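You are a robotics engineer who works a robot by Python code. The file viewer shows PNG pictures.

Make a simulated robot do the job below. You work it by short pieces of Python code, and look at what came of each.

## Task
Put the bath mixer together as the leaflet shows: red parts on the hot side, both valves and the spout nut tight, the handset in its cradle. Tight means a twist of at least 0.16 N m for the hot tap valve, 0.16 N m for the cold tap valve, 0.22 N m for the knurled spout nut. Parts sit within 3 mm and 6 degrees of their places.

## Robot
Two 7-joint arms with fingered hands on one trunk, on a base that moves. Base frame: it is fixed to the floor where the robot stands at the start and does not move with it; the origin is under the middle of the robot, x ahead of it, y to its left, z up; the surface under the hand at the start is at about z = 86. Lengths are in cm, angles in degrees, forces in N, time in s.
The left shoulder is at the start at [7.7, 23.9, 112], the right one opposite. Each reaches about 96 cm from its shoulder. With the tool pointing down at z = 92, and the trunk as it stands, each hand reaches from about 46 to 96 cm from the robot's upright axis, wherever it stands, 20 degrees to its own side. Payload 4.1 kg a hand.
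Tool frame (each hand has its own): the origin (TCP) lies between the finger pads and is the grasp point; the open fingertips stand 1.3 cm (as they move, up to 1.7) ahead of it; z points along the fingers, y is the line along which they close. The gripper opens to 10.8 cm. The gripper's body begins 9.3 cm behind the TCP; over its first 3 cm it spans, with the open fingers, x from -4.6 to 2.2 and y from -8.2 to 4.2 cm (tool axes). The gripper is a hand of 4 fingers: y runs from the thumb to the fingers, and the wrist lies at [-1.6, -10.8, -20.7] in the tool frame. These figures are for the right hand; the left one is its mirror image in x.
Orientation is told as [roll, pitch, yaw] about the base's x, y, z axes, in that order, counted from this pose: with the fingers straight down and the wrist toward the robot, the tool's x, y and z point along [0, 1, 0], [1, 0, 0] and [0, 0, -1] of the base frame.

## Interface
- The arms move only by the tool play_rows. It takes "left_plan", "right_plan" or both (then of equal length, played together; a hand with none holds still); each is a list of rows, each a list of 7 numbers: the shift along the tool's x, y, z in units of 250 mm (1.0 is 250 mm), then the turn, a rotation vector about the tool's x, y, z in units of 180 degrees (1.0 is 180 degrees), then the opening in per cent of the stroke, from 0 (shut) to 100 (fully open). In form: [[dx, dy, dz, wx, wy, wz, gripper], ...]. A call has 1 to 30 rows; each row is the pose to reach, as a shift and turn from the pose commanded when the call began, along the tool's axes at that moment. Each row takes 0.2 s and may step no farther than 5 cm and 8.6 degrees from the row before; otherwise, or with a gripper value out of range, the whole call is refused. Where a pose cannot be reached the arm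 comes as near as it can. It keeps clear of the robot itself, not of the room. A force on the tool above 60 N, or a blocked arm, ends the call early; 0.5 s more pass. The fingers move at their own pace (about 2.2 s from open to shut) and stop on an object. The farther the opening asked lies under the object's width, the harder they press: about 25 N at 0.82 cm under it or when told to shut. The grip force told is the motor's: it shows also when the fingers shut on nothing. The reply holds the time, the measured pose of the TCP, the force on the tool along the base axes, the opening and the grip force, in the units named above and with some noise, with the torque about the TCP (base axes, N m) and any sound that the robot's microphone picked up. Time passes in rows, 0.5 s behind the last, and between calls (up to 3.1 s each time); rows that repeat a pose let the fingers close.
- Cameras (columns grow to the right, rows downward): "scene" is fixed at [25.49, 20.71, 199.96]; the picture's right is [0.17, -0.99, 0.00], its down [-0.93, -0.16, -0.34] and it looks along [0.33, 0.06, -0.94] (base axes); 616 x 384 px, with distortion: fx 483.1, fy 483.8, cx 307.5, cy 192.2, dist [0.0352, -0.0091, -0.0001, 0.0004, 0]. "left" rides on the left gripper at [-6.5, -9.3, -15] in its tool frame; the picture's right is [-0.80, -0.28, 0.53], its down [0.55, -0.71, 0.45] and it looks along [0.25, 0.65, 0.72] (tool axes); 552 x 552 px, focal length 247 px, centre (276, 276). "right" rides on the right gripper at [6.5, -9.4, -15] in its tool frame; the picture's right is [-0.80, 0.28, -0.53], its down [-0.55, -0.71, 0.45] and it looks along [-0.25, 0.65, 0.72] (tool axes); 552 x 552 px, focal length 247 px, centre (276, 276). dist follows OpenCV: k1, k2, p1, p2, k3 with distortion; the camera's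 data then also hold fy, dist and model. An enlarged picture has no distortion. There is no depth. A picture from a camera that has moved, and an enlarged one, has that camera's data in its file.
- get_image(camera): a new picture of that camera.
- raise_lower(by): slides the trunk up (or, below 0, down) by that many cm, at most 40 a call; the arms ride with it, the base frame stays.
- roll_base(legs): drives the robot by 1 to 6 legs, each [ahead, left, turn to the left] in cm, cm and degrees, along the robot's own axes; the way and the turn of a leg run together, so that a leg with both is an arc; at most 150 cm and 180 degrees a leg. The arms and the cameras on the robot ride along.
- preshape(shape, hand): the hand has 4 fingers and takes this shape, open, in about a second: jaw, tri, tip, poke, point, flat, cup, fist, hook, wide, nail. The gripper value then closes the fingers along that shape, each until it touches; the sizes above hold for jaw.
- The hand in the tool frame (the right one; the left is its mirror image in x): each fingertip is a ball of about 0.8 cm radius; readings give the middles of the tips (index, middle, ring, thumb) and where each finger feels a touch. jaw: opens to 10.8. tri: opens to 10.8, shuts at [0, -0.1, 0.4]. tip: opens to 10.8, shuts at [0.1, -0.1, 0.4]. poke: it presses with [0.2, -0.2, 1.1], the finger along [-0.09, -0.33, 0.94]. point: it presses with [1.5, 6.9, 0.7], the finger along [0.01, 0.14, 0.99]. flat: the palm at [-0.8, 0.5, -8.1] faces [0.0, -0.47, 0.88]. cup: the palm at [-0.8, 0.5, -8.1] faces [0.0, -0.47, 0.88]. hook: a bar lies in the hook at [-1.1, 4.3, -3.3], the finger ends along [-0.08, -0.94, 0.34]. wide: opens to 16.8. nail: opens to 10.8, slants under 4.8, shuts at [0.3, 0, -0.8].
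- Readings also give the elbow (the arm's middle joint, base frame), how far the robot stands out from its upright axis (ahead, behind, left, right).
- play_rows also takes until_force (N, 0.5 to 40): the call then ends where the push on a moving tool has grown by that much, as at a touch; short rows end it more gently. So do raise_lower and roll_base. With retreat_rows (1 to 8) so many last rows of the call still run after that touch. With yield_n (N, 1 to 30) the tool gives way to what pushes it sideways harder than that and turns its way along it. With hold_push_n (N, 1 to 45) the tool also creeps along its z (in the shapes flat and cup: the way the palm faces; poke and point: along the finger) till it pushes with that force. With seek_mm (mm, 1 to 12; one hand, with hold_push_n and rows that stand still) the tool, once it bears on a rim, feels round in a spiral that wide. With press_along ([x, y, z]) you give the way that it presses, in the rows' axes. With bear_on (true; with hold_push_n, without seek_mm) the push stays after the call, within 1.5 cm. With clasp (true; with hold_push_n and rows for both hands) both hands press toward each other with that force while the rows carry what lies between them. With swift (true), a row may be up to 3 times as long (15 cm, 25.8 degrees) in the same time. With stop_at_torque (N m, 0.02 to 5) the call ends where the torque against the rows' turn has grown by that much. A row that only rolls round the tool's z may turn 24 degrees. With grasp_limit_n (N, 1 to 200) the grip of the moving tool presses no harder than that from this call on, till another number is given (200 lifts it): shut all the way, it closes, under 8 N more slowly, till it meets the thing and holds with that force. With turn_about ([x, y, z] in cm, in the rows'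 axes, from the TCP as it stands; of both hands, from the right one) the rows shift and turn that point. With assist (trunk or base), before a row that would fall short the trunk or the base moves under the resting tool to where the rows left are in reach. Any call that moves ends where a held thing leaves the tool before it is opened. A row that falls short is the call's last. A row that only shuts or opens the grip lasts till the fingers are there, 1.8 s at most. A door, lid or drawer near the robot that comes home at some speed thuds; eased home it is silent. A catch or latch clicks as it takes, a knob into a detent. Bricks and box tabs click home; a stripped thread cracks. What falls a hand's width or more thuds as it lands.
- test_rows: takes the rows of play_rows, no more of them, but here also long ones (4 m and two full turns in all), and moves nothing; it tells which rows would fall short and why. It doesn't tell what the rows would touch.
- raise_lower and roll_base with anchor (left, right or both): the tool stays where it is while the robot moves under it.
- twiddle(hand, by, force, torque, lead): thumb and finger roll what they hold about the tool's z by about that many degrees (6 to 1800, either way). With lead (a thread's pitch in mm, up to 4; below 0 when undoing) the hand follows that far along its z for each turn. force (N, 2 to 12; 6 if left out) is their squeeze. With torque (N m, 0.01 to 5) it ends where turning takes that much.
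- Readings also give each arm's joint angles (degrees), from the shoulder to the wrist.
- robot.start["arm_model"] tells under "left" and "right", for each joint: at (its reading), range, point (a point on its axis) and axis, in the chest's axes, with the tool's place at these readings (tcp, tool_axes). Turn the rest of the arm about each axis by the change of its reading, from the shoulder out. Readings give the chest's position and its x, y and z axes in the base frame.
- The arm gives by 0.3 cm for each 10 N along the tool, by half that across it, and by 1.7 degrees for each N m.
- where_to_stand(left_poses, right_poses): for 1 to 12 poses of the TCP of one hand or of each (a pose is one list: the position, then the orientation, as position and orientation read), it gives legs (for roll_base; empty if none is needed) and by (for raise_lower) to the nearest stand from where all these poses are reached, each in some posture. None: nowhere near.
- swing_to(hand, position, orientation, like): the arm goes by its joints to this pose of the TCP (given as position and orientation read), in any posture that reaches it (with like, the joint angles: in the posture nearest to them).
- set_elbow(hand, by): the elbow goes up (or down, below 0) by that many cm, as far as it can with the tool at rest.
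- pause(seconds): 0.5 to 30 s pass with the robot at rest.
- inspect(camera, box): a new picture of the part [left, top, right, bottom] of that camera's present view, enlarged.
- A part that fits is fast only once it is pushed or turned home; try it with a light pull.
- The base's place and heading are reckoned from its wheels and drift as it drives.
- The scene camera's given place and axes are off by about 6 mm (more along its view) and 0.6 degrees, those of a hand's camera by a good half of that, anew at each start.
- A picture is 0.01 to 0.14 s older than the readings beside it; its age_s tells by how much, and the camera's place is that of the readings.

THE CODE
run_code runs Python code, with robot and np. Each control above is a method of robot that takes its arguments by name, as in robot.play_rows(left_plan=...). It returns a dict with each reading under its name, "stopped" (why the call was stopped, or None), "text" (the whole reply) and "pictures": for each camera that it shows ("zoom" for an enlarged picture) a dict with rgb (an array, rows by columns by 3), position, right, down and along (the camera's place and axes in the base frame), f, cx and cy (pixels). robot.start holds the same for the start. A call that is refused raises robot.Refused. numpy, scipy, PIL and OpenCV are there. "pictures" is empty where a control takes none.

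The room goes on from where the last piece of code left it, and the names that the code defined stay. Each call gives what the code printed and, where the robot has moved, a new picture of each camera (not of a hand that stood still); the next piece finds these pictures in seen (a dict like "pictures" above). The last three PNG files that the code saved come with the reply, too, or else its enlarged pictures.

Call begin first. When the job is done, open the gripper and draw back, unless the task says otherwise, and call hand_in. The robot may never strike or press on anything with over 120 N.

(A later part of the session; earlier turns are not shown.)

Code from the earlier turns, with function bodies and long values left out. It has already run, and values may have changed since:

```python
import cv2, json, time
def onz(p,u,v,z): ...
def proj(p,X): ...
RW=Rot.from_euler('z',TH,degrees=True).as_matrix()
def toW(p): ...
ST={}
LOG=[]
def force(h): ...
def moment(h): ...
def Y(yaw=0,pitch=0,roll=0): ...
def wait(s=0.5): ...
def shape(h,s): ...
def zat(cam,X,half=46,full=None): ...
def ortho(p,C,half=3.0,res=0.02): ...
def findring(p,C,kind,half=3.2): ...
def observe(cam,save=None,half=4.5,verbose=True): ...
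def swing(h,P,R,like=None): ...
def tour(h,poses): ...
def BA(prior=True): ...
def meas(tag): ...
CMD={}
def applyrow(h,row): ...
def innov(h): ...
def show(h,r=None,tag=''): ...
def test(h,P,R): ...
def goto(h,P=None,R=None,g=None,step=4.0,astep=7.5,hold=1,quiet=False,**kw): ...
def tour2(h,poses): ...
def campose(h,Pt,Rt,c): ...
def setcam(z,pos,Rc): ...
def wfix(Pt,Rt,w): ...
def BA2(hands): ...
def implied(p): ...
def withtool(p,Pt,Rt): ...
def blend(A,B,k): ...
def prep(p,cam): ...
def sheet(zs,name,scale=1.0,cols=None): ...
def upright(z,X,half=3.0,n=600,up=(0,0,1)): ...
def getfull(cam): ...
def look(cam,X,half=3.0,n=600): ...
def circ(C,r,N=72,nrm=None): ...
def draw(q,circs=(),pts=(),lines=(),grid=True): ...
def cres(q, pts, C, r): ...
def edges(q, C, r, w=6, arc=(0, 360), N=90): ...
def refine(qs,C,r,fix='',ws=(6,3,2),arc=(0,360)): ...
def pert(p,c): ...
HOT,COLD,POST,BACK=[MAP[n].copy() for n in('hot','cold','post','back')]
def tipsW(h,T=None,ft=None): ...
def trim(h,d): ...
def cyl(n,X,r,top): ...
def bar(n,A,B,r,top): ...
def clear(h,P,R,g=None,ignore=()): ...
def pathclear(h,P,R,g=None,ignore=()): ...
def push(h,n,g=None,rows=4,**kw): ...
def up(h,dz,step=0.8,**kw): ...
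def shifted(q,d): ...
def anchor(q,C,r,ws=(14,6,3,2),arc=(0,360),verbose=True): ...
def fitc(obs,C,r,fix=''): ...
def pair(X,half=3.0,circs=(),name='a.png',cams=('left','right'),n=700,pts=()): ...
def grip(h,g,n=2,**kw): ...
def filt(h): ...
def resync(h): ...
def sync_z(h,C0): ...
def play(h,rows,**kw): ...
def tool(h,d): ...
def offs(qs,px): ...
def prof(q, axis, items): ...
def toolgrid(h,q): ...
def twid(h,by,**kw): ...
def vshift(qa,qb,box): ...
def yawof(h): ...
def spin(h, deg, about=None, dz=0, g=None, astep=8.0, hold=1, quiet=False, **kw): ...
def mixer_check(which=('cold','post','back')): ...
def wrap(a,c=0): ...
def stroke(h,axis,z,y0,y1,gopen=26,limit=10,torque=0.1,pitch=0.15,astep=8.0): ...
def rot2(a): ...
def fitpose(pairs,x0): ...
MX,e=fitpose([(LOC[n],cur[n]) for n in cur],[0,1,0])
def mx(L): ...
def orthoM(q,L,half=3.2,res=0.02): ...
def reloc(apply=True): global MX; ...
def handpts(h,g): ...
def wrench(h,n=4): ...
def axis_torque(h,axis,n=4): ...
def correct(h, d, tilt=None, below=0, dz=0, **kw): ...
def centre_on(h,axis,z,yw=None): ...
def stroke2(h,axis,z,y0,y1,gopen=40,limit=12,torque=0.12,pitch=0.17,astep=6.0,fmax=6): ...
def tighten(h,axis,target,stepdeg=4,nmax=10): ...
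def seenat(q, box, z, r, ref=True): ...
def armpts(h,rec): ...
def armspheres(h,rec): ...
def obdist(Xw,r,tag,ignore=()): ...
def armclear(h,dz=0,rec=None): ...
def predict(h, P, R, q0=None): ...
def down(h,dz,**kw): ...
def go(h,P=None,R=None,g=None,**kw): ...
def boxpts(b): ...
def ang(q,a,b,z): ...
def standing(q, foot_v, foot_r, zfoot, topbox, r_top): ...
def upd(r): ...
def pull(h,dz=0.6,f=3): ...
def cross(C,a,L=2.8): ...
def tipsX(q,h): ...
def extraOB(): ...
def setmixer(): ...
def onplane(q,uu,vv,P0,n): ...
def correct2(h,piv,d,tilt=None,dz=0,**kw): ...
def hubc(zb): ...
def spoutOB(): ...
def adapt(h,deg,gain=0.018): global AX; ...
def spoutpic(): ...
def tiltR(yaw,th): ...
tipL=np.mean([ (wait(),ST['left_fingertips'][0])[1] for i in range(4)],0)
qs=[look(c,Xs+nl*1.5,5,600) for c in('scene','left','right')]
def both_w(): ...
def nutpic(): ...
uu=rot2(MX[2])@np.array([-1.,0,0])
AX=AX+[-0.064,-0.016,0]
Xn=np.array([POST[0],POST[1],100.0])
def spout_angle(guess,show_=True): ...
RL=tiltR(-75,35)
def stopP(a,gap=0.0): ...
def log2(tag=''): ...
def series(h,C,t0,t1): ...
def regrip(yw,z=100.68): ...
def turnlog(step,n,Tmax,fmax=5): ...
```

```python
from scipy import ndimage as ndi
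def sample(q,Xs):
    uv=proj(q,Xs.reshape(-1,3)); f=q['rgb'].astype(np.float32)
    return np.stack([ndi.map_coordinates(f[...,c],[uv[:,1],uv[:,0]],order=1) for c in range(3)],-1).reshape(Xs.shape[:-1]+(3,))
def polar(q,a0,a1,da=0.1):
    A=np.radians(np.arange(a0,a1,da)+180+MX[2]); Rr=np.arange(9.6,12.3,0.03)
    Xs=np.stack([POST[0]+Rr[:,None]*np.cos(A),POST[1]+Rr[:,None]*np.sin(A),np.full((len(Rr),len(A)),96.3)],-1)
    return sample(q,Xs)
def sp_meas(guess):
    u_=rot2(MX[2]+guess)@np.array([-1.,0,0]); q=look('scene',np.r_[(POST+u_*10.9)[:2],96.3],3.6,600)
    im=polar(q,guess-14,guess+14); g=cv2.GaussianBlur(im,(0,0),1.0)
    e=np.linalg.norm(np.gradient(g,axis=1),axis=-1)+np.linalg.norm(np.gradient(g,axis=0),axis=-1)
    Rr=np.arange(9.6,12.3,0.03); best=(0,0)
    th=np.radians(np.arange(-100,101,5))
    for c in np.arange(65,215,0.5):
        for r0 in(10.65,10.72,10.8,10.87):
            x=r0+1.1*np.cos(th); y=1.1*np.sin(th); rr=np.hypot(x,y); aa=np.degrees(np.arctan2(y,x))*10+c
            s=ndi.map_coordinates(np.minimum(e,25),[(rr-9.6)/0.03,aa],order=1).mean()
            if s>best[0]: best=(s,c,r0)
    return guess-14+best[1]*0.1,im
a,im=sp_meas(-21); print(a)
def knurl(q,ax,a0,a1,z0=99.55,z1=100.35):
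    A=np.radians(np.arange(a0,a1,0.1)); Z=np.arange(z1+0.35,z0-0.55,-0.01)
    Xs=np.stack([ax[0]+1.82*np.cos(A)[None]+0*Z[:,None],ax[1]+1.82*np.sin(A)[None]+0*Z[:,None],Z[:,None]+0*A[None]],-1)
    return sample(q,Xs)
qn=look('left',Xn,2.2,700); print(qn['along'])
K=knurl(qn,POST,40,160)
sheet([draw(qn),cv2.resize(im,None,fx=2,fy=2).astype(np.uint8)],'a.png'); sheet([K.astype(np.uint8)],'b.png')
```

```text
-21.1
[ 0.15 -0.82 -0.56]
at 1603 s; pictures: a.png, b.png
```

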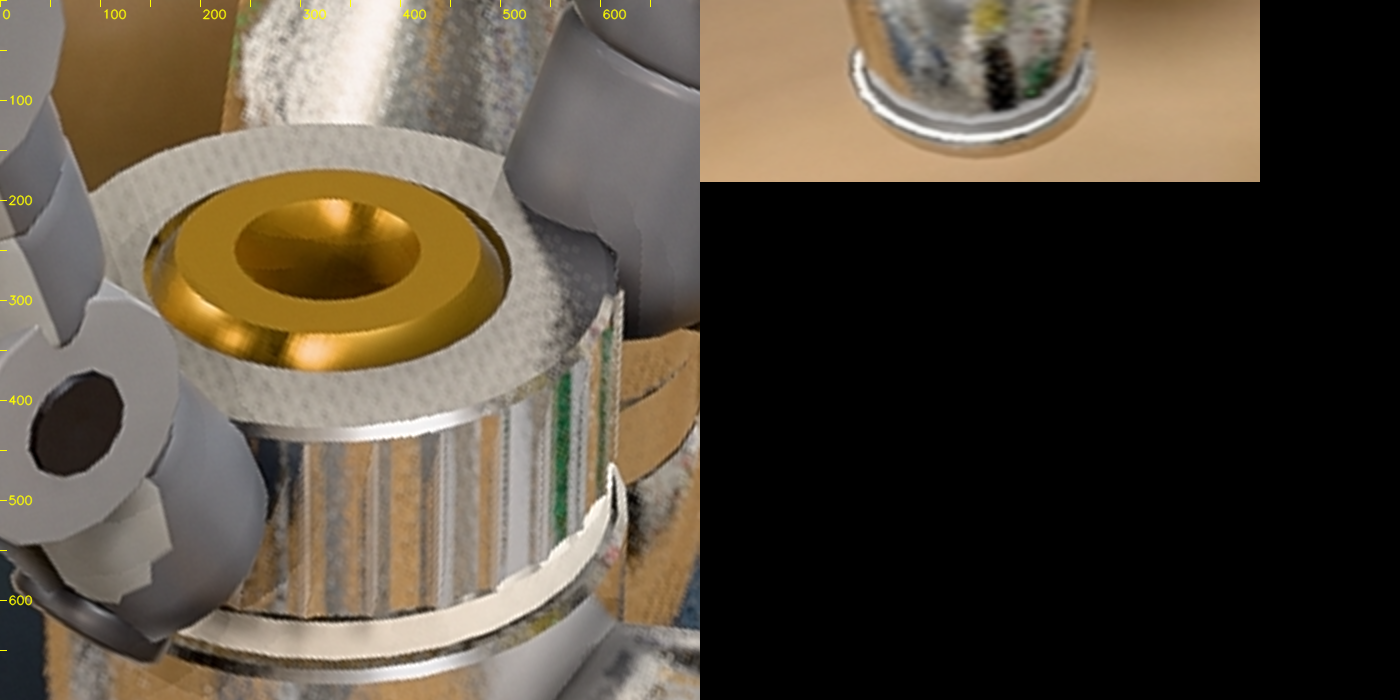

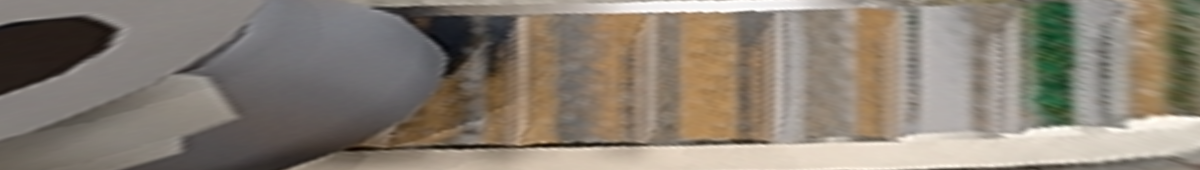

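```python
def strip(txt=''):
    q=look('left',Xn,2.2,700); K=knurl(q,POST+[0.1,0.05,0],95,165)[60:150].astype(np.uint8).copy()
    K=np.hstack([K,np.zeros((K.shape[0],260,3),np.uint8)]); cv2.putText(K,txt,(705,50),0,0.55,(255,255,0),1,cv2.LINE_AA); return K[30:85]
SA_=-21.1
def steplog(step,n,Tmax=9,spout=True,rows=None):
    global SA_
    rows=[] if rows is None else rows
    for k in range(n):
        AXc=CMD['right'][0]+tool('right',[0.08,-0.2,0])
        r=spin('right',step,about=AXc,astep=1.0,hold=2,quiet=True,until_force=6)
        T0=moment('right')[2]; F=RW.T@np.array(r['right_mean force']) if 'right_mean force' in r else force('right')
        wait(0.5); T1=moment('right')[2]
        if spout: SA_=sp_meas(SA_)[0]
        s='y%.0f T%.2f %.2f s%.1f'%(yawof('right'),T0,T1,SA_); print(s,F.round(1),ST['right_grip_width']); rows.append(strip(s))
        if abs(T0+T1)/2>Tmax or r['stopped']: break
        if np.hypot(*F[:2])>2.5: goto('right',CMD['right'][0]+np.r_[F[:2]*0.012,0],quiet=True)
    return rows
print(axis_torque('right',AX,2))
rows=[strip('start')]
rows=steplog(2,17,0.45,rows=rows)
sheet(rows,'a.png',cols=1)
```

```text
(array([-3.19,  0.63,  0.08]), np.float64(0.3966371252291732))
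y42 T0.20 0.24 s-21.1 [-3.5  0.5  0.2] 2.33
y44 T0.13 0.11 s-21.0 [-0.6  1.5 -0. ] 2.33
y46 T-0.04 -0.05 s-20.9 [-0.3  0.6 -0.2] 2.35
y48 T-0.16 -0.11 s-20.5 [-0.2  0.3 -0.1] 2.37
y50 T-0.24 -0.17 s-19.7 [-1.3  0.1 -0. ] 2.37
y52 T-0.22 -0.17 s-18.6 [-1.7  0.4 -0.1] 2.38
y54 T-0.19 -0.16 s-17.6 [-2.   0.4  0.2] 2.36
y56 T-0.23 -0.19 s-16.6 [-1.7  0.3  0.2] 2.39
y58 T-0.19 -0.13 s-15.4 [-1.1  0.  -0.3] 2.4
y60 T-0.15 -0.17 s-14.4 [-1.4  0.7  0.3] 2.4
y62 T-0.14 -0.18 s-13.3 [-1.9  0.9 -0.1] 2.43
y64 T-0.18 -0.15 s-12.2 [-3.1  0.3 -0.1] 2.44
y66 T-0.12 -0.11 s-10.4 [ 1.5  0.1 -0. ] 2.49
y68 T-0.13 -0.11 s-9.5 [ 1.9  0.  -0.1] 2.45
y70 T-0.12 -0.11 s-8.4 [ 1.4 -0.  -0.1] 2.41
y72 T-0.12 -0.12 s-7.1 [ 2.4 -0.4 -0.1] 2.43
y74 T-0.14 -0.12 s-6.5 [ 0.9 -0.1  0.2] 2.42
at 1637 s; pictures: scene, right, a.png
```

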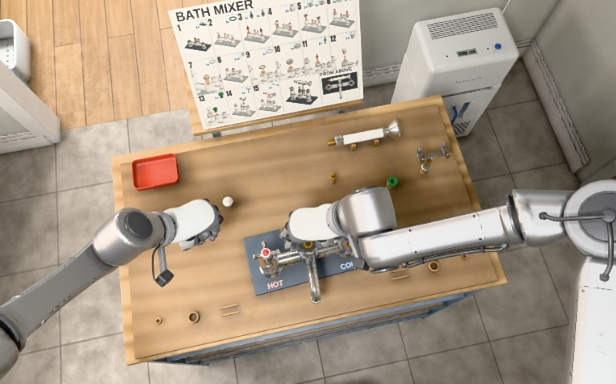

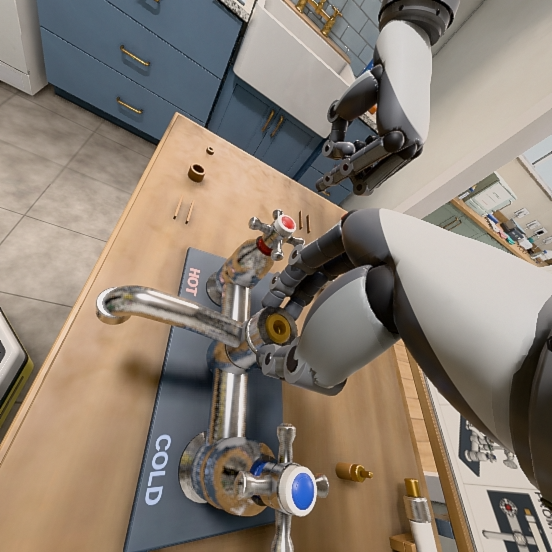

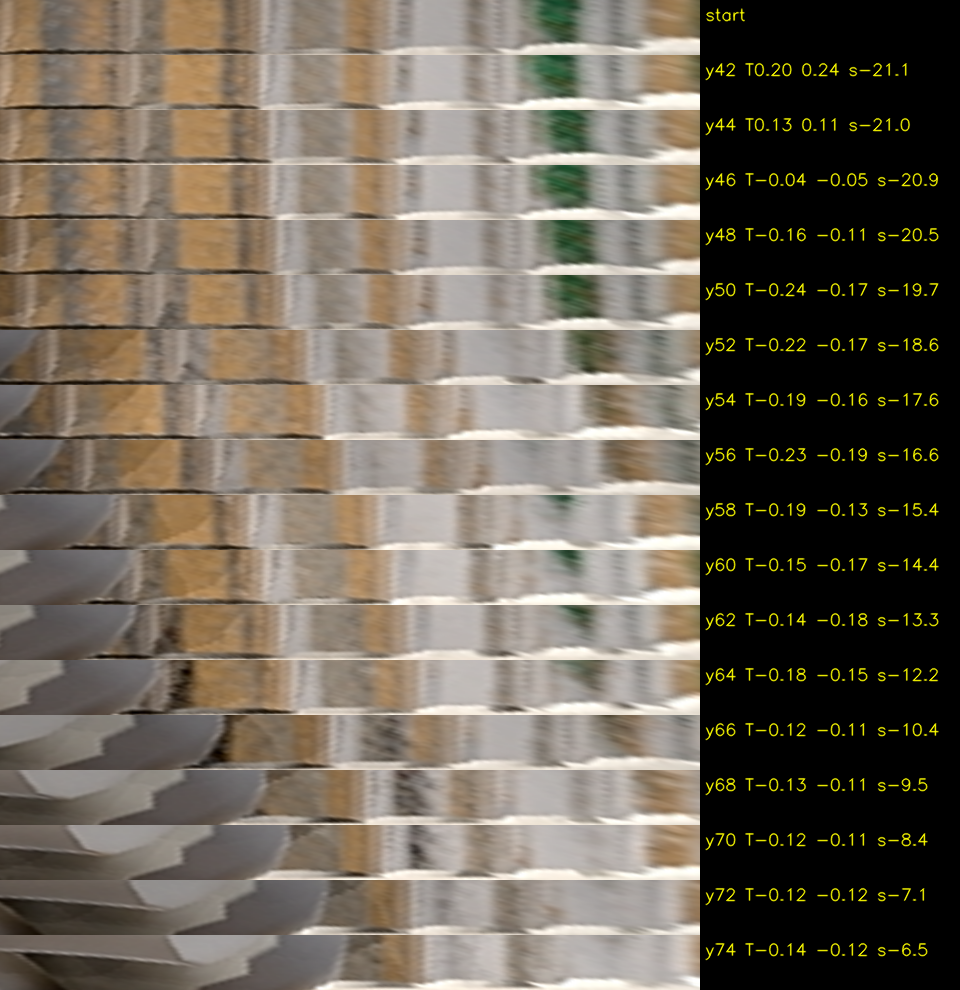

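```python
spin('right',-2,about=CMD['right'][0]+tool('right',[0.08,-0.2,0]),astep=1.0,quiet=True)
go('left',[-4,25,104],Y(-62),quiet=True); go('left',[-13,21,103],RL,quiet=True); go('left',[-12,11,100],RL,quiet=True)
go('left',stopP(-6.5,1.0),RL,step=1.0,until_force=2,quiet=True)
goto('left',stopP(-6.5,0.0),RL,step=0.15,until_force=3,quiet=True); log2('touch')
for a in(-3,1,5,9,13):
    r=goto('left',stopP(a),RL,step=0.06,until_force=6,quiet=True); SA_=sp_meas(a-1)[0]; Fl,_,_=log2('%d -> %.1f'%(a,SA_))
    if r['stopped'] or np.linalg.norm(Fl)>7: break
sheet([draw(look('scene',POST+uu*4,11,700))],'a.png')
```

```text
touch L [-0.09 -0.43 -0.08] Tspout -0.04 | R [ 1.66  0.09 -0.14] Mz 0.07 yaw 72.0
-3 -> -5.5 L [-0.46  3.49 -0.42] Tspout 0.29 | R [ 1.66 -1.42 -0.16] Mz 0.08 yaw 72.0
1 -> -1.7 L [ 0.36  7.31 -0.94] Tspout 0.63 | R [ 1.99 -2.09  0.04] Mz 0.21 yaw 72.0
at 1657 s; pictures: scene, left, a.png
```

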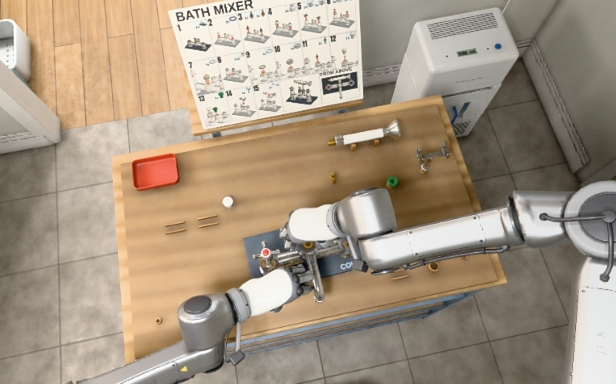

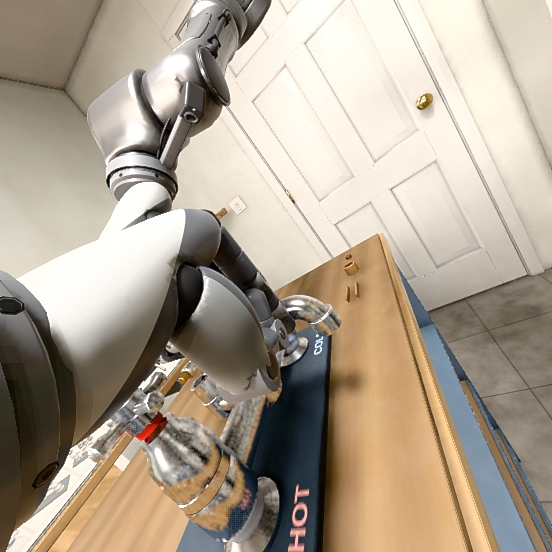

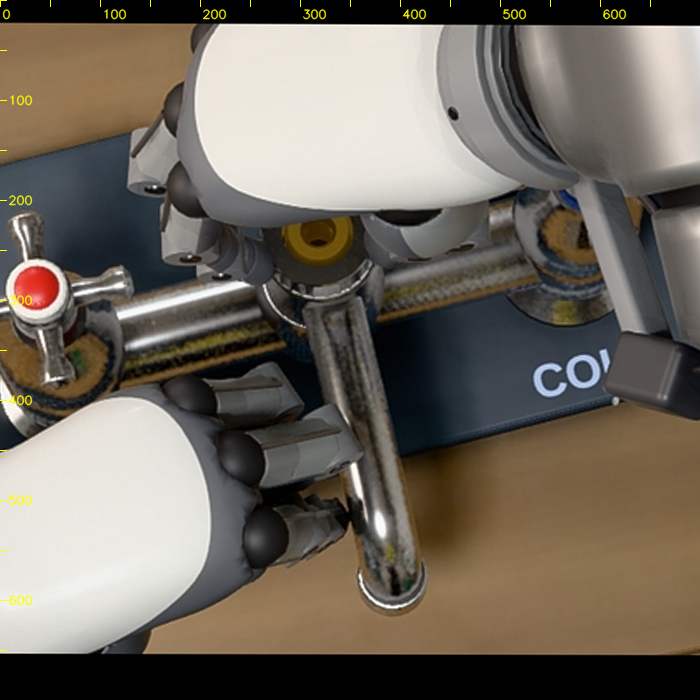

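```python
goto('left',stopP(-0.5,0.1),RL,step=0.1,quiet=True)
regrip(32)
r=spin('right',45,about=CMD['right'][0]+tool('right',[0.08,-0.2,0]),astep=2.0,hold=2,until_force=6)
spin('right',-1,about=CMD['right'][0]+tool('right',[0.08,-0.2,0]),astep=1.0,quiet=True)
SA_=sp_meas(6)[0]; print('spout',SA_); log2()
sheet([draw(look('scene',POST+uu*4,11,700))],'a.png'); reloc()
```

```text
spin R cmd [ -0.29   1.35 100.68] [ 0.  0. 77.] rd-cmd [ 0.06 -0.13  0.05] [ 0.2  0.1 -0.4] F [-0.3 -2.5 -0.3] M [ 0.03  0.02 -0.08] w 2.39 gf 24.9 t 1670.9 >> right_mean force: [-0.09, -2.3, 0.24] | right_touch: [[0.74, 1.49, 0.3], [-0.72, 1.34, 0.46], -, [-0.12, -1.81, 0.26]]
spout 0.5
 L [ 0.07  0.05 -0.02] Tspout 0.01 | R [ 3.74 -2.15  0.21] Mz -0.03 yaw 76.0
  mark H hidden 0.36
  mark C hidden 0.8
at 1674 s; pictures: scene, right, a.png
```

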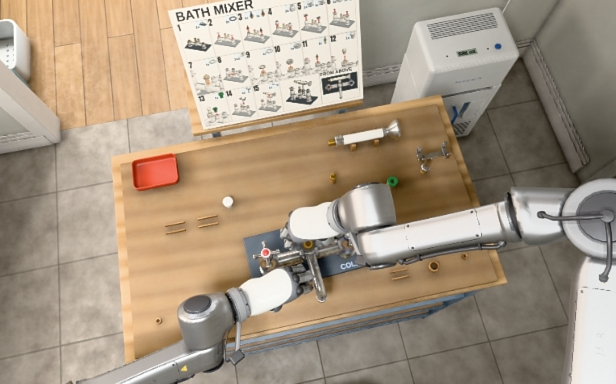

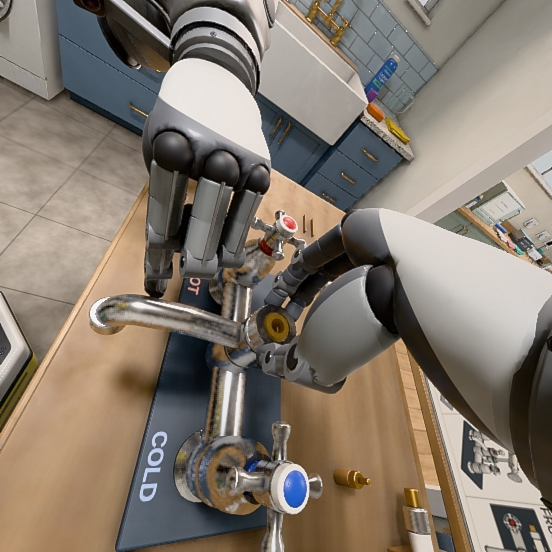

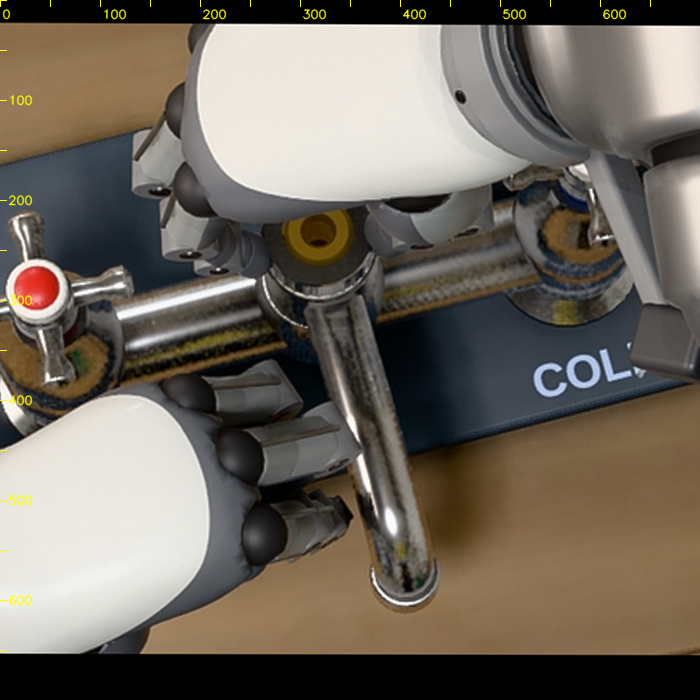

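```python
goto('right',CMD['right'][0]+[0.05,-0.03,0],quiet=True)
for a in(4,8,12,16,19.5):
    r=goto('left',stopP(a),RL,step=0.06,until_force=6,quiet=True); SA_=sp_meas(a-2)[0]; Fl,_,_=log2('%d -> %.1f'%(a,SA_))
    if r['stopped'] or np.linalg.norm(Fl)>7: break
sheet([draw(look('scene',POST+uu*4,11,700))],'a.png')
```

```text
4 -> 3.1 L [-0.43  0.89 -0.36] Tspout 0.07 | R [ 1.47 -2.69 -0.02] Mz 0.00 yaw 76.0
8 -> 6.1 L [-0.3   0.63 -0.18] Tspout 0.05 | R [ 1.85 -2.69  0.12] Mz 0.00 yaw 76.0
12 -> 11.4 L [-0.38  1.08 -0.48] Tspout 0.09 | R [ 1.67 -2.43  0.03] Mz 0.04 yaw 76.0
16 -> 14.1 L [-0.68  1.13 -0.29] Tspout 0.10 | R [ 1.66 -2.55 -0.11] Mz 0.04 yaw 76.0
19 -> 17.3 L [-0.71  0.76 -0.18] Tspout 0.07 | R [ 1.85 -2.75 -0.06] Mz 0.06 yaw 76.0
at 1694 s; pictures: scene, left, a.png
```

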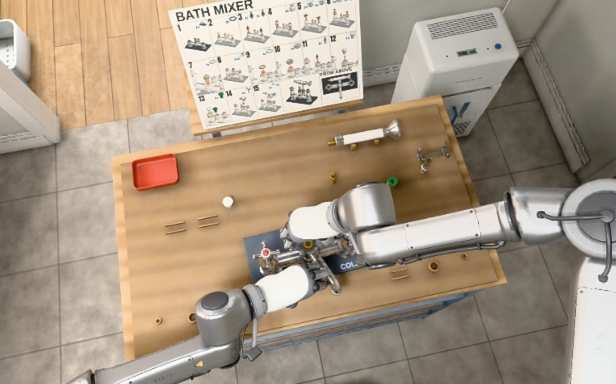

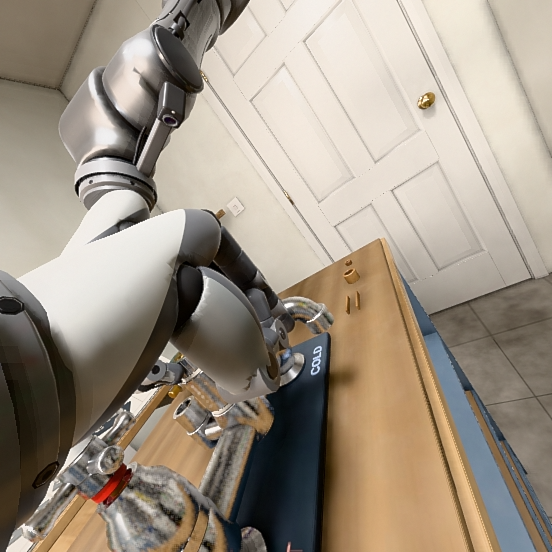

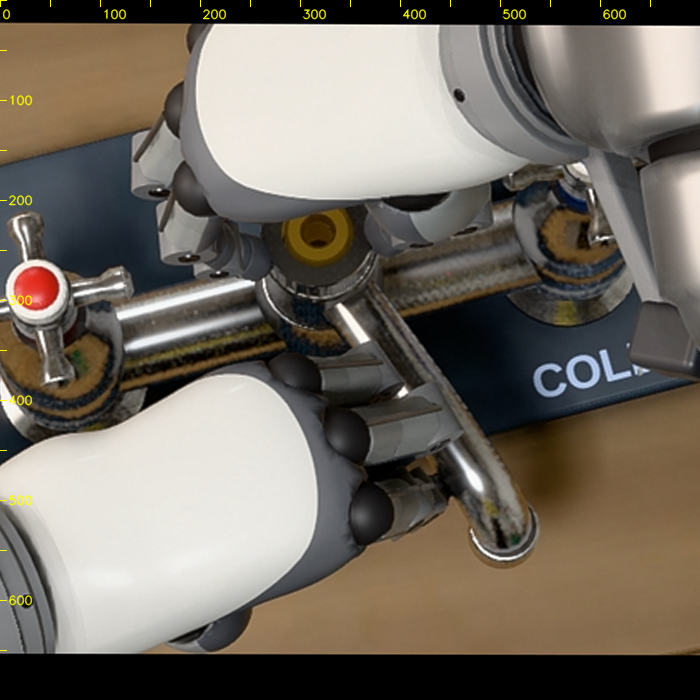

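```python
goto('left',CMD['left'][0]+np.array([-1.5,5,0]),step=0.8,quiet=True)
go('left',[-13,13,100],quiet=True); go('left',[-12,22,104],quiet=True); go('left',[-2,24,105],Y(-62),quiet=True); go('left',[5,21,102],Y(-62),quiet=True)
regrip(76)
rows=steplog(-8,2,0.3)
regrip(76)
rows=steplog(-8,2,0.3,rows=rows)
regrip(78); print(sp_meas(SA_)[0])
sheet(rows,'a.png',cols=1)
```

```text
y68 T0.06 0.05 s18.2 [ 2.9 -1.2  1.4] 2.29
y60 T0.07 0.07 s17.3 [ 3.5 -0.7 -0.3] 2.23
y68 T0.09 0.04 s16.3 [ 1.1 -3.2  0.1] 2.41
y60 T0.07 0.07 s14.2 [-0.3 -3.  -0. ] 2.35
13.850000000000007
at 1737 s; pictures: scene, left, a.png
```

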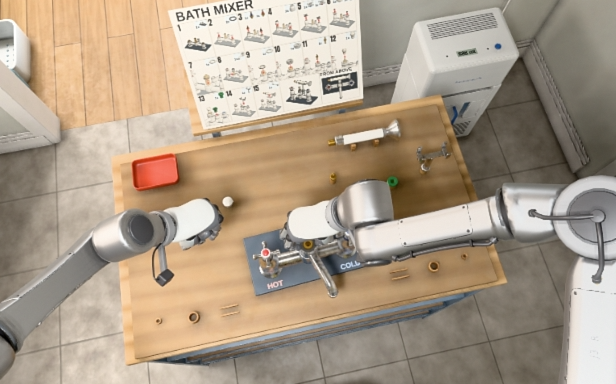

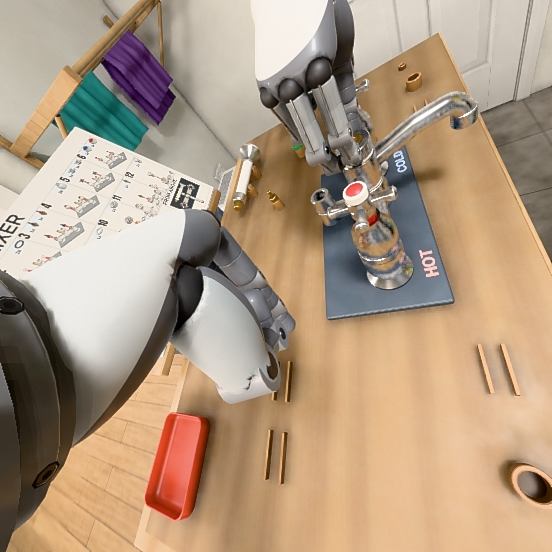

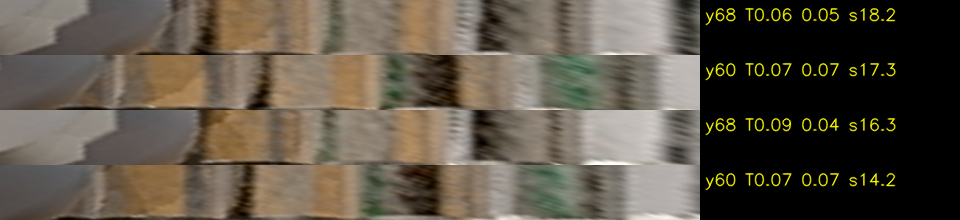

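```python
rows=steplog(-3,10,0.44)
if moment('right')[2]<0.36:
    regrip(66); rows=steplog(-3,10,0.43,rows=rows)
sheet(rows,'a.png',cols=1)
```

```text
y75 T0.18 0.15 s13.5 [ 2.5 -1.9  0.4] 2.37
y72 T0.15 0.17 s13.4 [ 2.  -1.   0.5] 2.43
y69 T0.15 0.15 s13.4 [ 2.7 -1.4 -0.2] 2.38
y66 T0.20 0.21 s13.3 [ 3.  -0.6 -0.1] 2.39
y63 T0.20 0.20 s14.0 [ 3.3 -0.8  0.2] 2.39
y60 T0.25 0.25 s13.2 [-0.5 -0.4 -0.1] 2.39
y57 T0.24 0.24 s13.9 [-0.  -0.7  0. ] 2.39
y54 T0.28 0.29 s13.1 [ 0.3 -2.5  0.5] 2.38
y51 T0.27 0.30 s13.8 [ 0.5 -0.4  0.5] 2.4
y48 T0.23 0.26 s13.8 [ 2.4 -1.4  0. ] 2.49
y63 T0.13 0.08 s14.0 [ 3.  -0.8  0.5] 2.18
y60 T0.26 0.26 s13.7 [ 3.  -0.7  0. ] 2.14
y57 T0.32 0.30 s13.6 [ 3.5 -1.3  0.1] 2.13
y54 T0.36 0.31 s13.5 [ 3.2 -2.2  0.4] 2.13
y51 T0.37 0.36 s13.5 [ 2.1 -3.   0.2] 2.13
y48 T0.35 0.37 s13.4 [ 2.3 -2.9  0.2] 2.13
y45 T0.25 0.26 s12.5 [ 3.1 -3.6  0. ] 2.1
y42 T0.33 0.36 s13.4 [ 2.9 -3.4  0.1] 2.13
y39 T0.36 0.34 s13.3 [ 1.8 -2.9  0.3] 2.08
y36 T0.41 0.41 s13.1 [ 1.4 -3.1  0.2] 2.07
at 1797 s; pictures: scene, right, a.png
```

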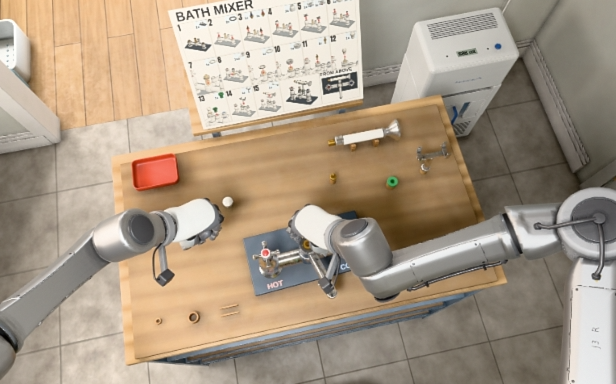

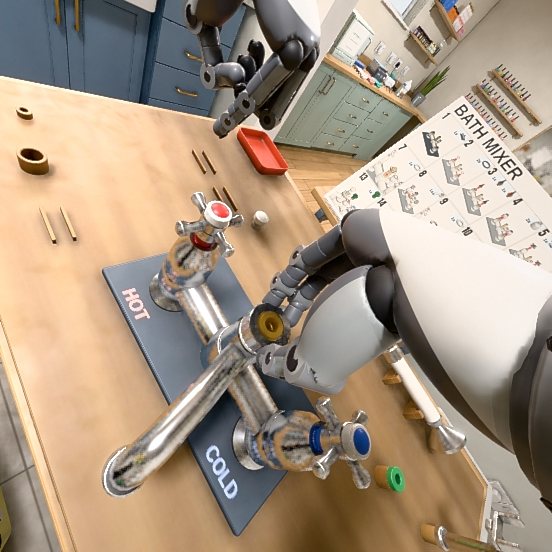

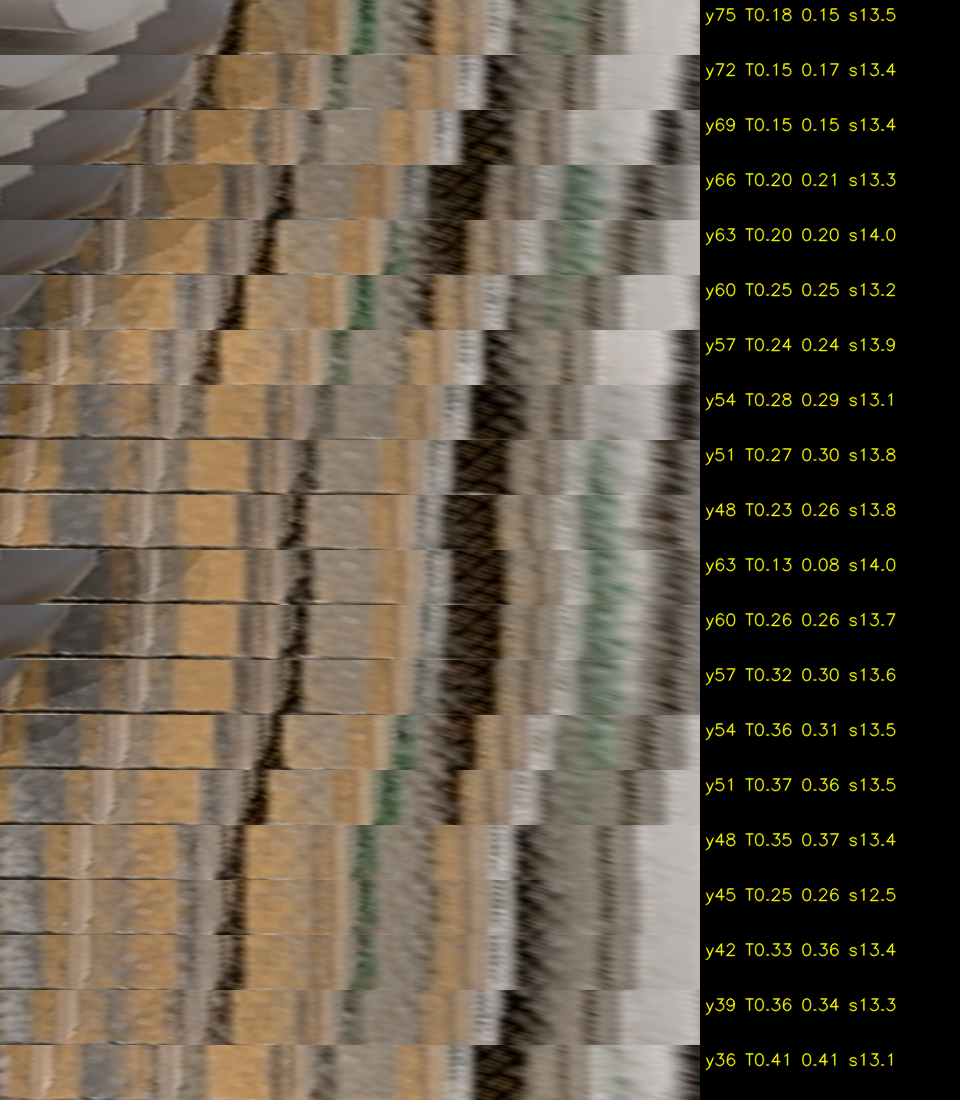

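```python
grip('right',42,2); up('right',6,step=1,quiet=True,until_force=4)
go('right',[-3,-18,108],Y(62),quiet=True)
reloc(); uu=rot2(MX[2])@np.array([-1.,0,0]); SA_=sp_meas(13)[0]; print('spout',SA_)
s=getfull('scene')
for px in((243,238),(357,210),(371,265),(255,295)): print(onz(s,*px,88.1))
shape('right','poke'); tipR=np.mean([ (wait(),ST['right_fingertips'][0])[1] for i in range(4)],0); print(tipR)
RR=tiltR(80,35)
def pushP(a,gap=0.0):
    u_=rot2(MX[2]+a)@np.array([-1.,0,0]); n_=np.array([u_[1],-u_[0],0])
    return np.r_[(POST+u_*8.8-n_*(1.85+gap))[:2],98.25]-RR@tipR
print(test('right',pushP(13,2),RR)); print(clear('right',pushP(13,2),RR,0),clear('right',pushP(-5),RR,0))
RP=tiltR(-45,35); PL=mx([-4.0,11.6,88.1]); PL[2]=88.1+0.85; print(PL)
Pp=PL-RP@tipL
print(test('left',Pp,RP)); print(clear('left',Pp,RP,0)); rec,e=predict('left',Pp,RP); print(e,armclear('left',rec=rec)[:3]); X_,r_,t_=armspheres('left',rec); print('lowest',(X_[:,2]-r_).min())
q=look('scene',PL,5,600); sheet([draw(q,[],[PL-[0,0,.85]])],'a.png')
```

```text
grip R cmd [  0.13   0.92 100.68] [ 0.  0. 36.] rd-cmd [0.   0.18 0.03] [ 0.3 -0.1  0.4] F [ 0.7 -0.8  0.6] M [-0.01  0.04  0.02] w 4.69 gf 0.1 t 1798.6 >> right_mean force: [0.77, -1.14, 0.06]
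  mark H moved [-0.047, 0.045] 1.0
  mark C moved [-0.073, 0.046] 0.99
  mixer [-0.405, 1.328, 3.59]
spout 14.200000000000001
[ 7.31 15.72 88.1 ]
[  8.79 -12.57  88.1 ]
[ -5.   -12.67  88.1 ]
[-6.53 14.99 88.1 ]
[ 0.28 -0.05  0.26]
every row is in reach
right fingertips at the last pose, as now bent (base frame): [[45.9, 18.1, 98.2], [47.7, 15.1, 102.3], [49.5, 14.5, 102.9], [46.1, 15.1, 101.9]]
[(1.66, 'cold', 'fing'), (3.77, 'body', 'fing'), (5.29, 'post', 'fing')] [(3.82, 'post', 'fing'), (4.11, 'cold', 'palm'), (4.55, 'body', 'fing')]
[-5.12 12.65 88.95]
every row is in reach
left fingertips at the last pose, as now bent (base frame): [[42.0, 35.1, 88.9], [39.3, 37.7, 93.1], [39.2, 39.6, 93.6], [39.1, 36.0, 92.6]]
[(0.13, 'hot', 'fing'), (1.03, 'body', 'fing'), (1.74, 'railE', 'thumb2')]
2.9489278621886537e-11 [(6.47, 'sleeveR', 'forearm'), (9.17, 'holdR', 'disc')]
lowest 89.0202995820986
at 1807 s; pictures: scene, right, a.png
```

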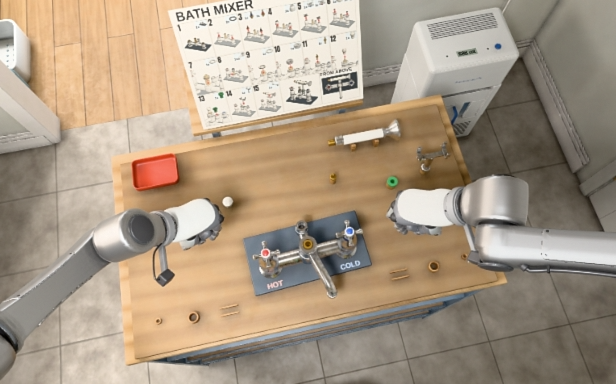

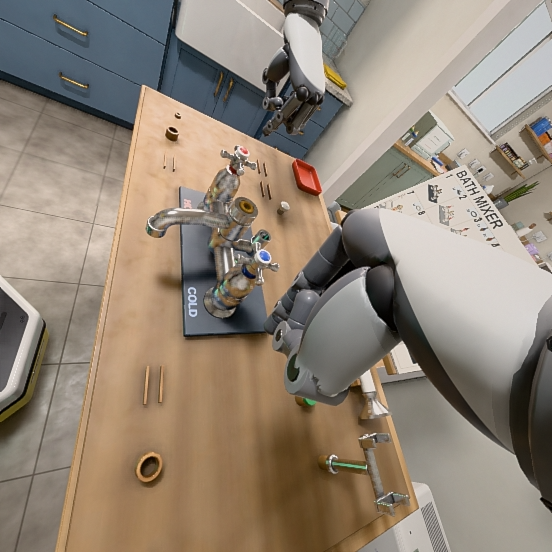

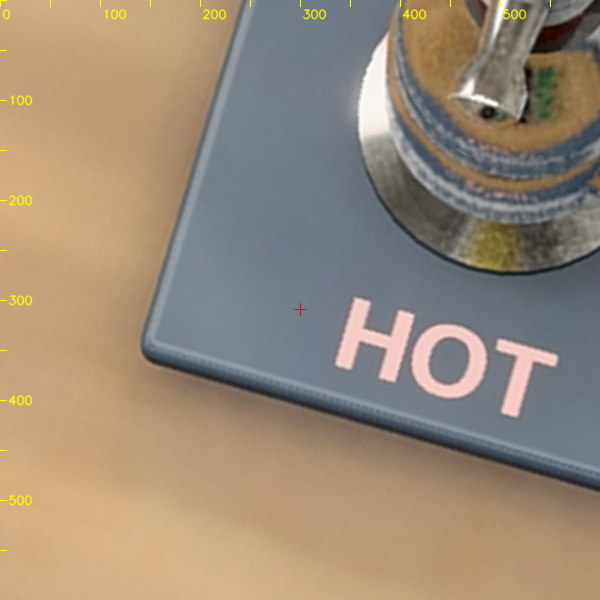

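```python
RP=tiltR(-40,30); PL=mx([-4.15,12.7,88.1]); PL[2]=88.1+0.85; Pp=PL-RP@tipL
rec,e=predict('left',Pp,RP); X_,r_,t_=armspheres('left',rec); print('lowest',(X_[:,2]-r_).min(),clear('left',Pp,RP,0))
go('left',[-4,25,104],Y(-50),quiet=True); go('left',[-10,20,98],RP,quiet=True)
go('left',Pp+[-1.5,1.5,2.5],RP,step=1.0,until_force=2,quiet=True)
goto('left',Pp+[0,0,1.0],RP,step=0.3,until_force=2)
go('right',[-12,-16,104],RR,quiet=True); go('right',[-11,-9,100],RR,quiet=True)
go('right',pushP(14.2,1.2),RR,step=0.8,until_force=2)
qs=[look('scene',PL+[2,-1,4],8,600),look('left',PL+[1,-1,4],7,600),look('right',POST+uu*5-[0,0,2],8,600)]
sheet([draw(q) for q in qs],'a.png')
```

```text
lowest 91.51578231627626 [(0.81, 'hot', 'index1'), (1.71, 'body', 'index1'), (1.72, 'railF', 'thumb2')]
Traceback (most recent call last):
  File "code180", line 4, in <module>
    go('left',Pp+[-1.5,1.5,2.5],RP,step=1.0,until_force=2,quiet=True)
    ~~^^^^^^^^^^^^^^^^^^^^^^^^^^^^^^^^^^^^^^^^^^^^^^^^^^^^^^^^^^^^^^^
  File "code80", line 48, in go
    return _go(h,P,R,g,**kw)
  File "code30", line 45, in go
    if c[0]<margin: raise RuntimeError(f'clearance {c}')
                    ^^^^^^^^^^^^^^^^^^^^^^^^^^^^^^^^^^^^
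RuntimeError: clearance (-0.95, 'hot', 'index1')
at 1810 s; pictures: scene, left
```

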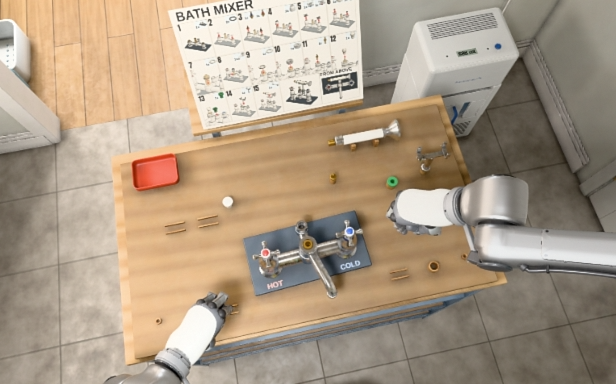

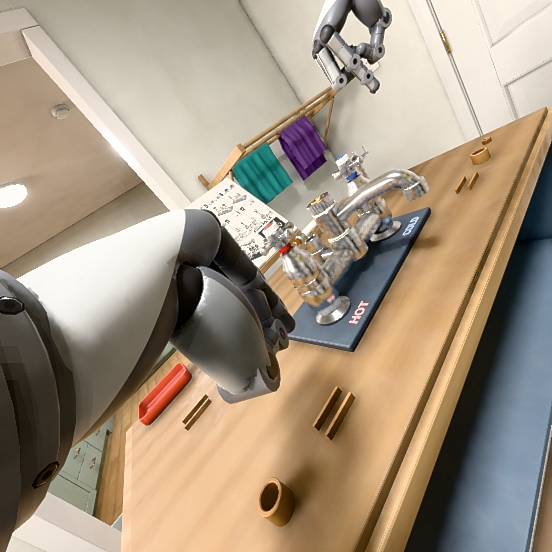

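```python
_hp1=handpts
def handpts(h,g): return _hp1(h,0 if ST[h+'_shape']=='poke' else g)
go('left',Pp+[-1.5,1.5,2.5],RP,step=1.0,until_force=2,quiet=True)
goto('left',Pp+[0,0,1.0],RP,step=0.3,until_force=2)
go('right',[-12,-16,104],RR,quiet=True); go('right',[-11,-9,100],RR,quiet=True)
go('right',pushP(14.2,1.2),RR,step=0.8,until_force=2)
qs=[look('scene',PL+[2,-1,4],8,600),look('left',PL+[1,-1,4],7,600),look('right',POST+uu*5-[0,0,2],8,600)]
sheet([draw(q) for q in qs],'a.png')
```

```text
L cmd [-5.36 14.05 90.15] [ -0. -30. -40.] rd-cmd [ 0.04  0.08 -0.05] [0.1 0.1 0.2] F [ 0.1 -0.7  0.5] M [-0.03 -0.02  0.01] w 0.01 gf 0.2 t 1816.5 
 R cmd [-7.59 -4.4  98.5 ] [ -0. -35.  80.] rd-cmd [0.09 0.19 0.02] [-0.1 -0.1 -0.2] F [0.9 0.1 0.1] M [ 0.02 -0.02 -0.04] w 0.03 gf 0.1 t 1823.1
at 1823 s; pictures: scene, right, left, a.png
```

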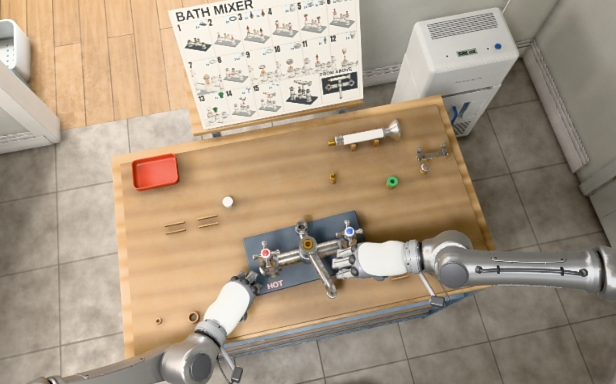

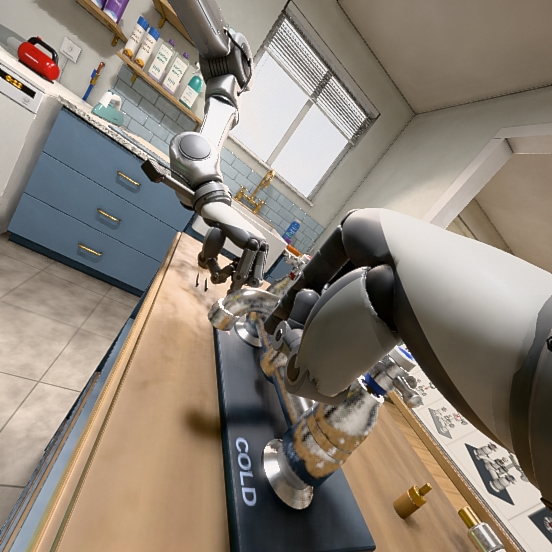

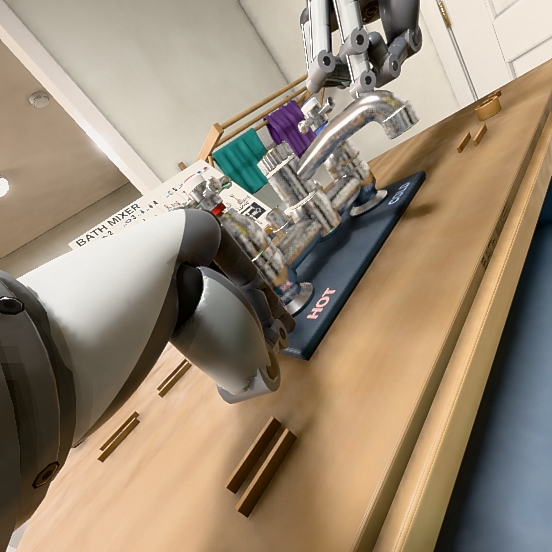

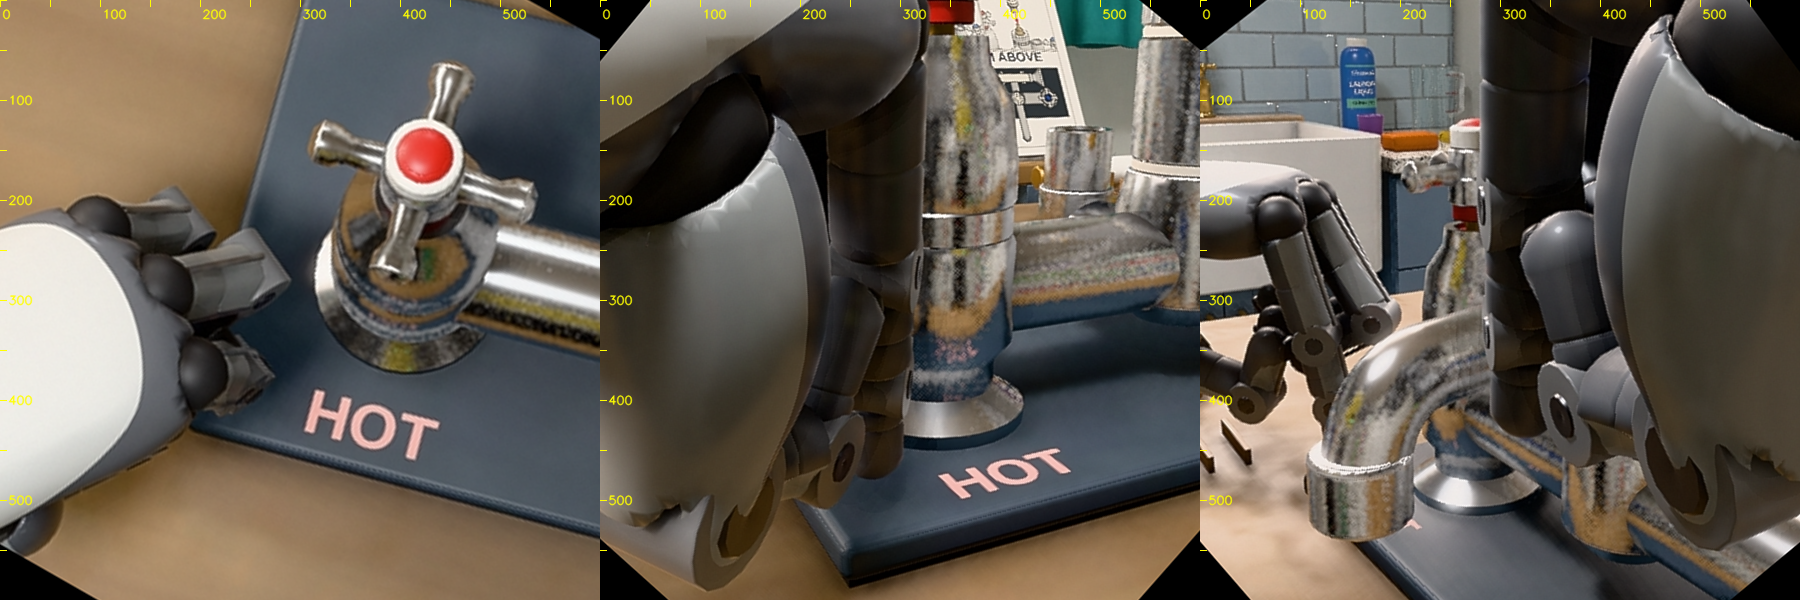

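```python
r=down('left',1.6,step=0.1,until=3)
print(ST.get('left_touch'))
pa=[float(x) for x in CMD['left'][1].T@np.array([0,0,-1.])]
r=push('left',18,rows=14,press_along=pa,bear_on=True)
Xn=np.array([POST[0],POST[1],100.0])
q=look('left',Xn,2.4,700); ac=np.degrees(np.arctan2(-q['along'][1],-q['along'][0])); print(ac,q['along'])
sheet([draw(q)],'a.png')
```

```text
down L cmd [-5.36 14.05 89.29] [ -0. -30. -40.] rd-cmd [ 0.13 -0.02  0.  ] [0.1 0.  0.2] F [ 0.9 -0.9  1.1] M [ 0.02 -0.02  0.02] w 0.01 gf 0.1 t 1826.0 >> left_touch: [[-0.28, -0.36, 0.78], -, -, -] | stopped in row 12 (left hand): the force on the tool changed by as much as was asked; the commanded pose now lies on the row's line, as far along as the tool got
[[-0.28, -0.36, 0.78], None, None, None]
push L cmd [-5.36 14.05 89.09] [ -0. -30. -40.] rd-cmd [0.05 0.01 0.  ] [-0.5 -0.5  0.2] F [-1.1  1.7 16.7] M [-0.15 -0.06  0.  ] w 0.01 gf 0.0 t 1829.2 >> left_mean force: [-2.95, 2.07, 16.4] | left_still pressing with: 18 | left_touch: [[-0.53, 0.38, 1.12], -, -, -]
139.27437866335387 [ 0.75 -0.65  0.09]
at 1829 s; pictures: scene, left, a.png
```

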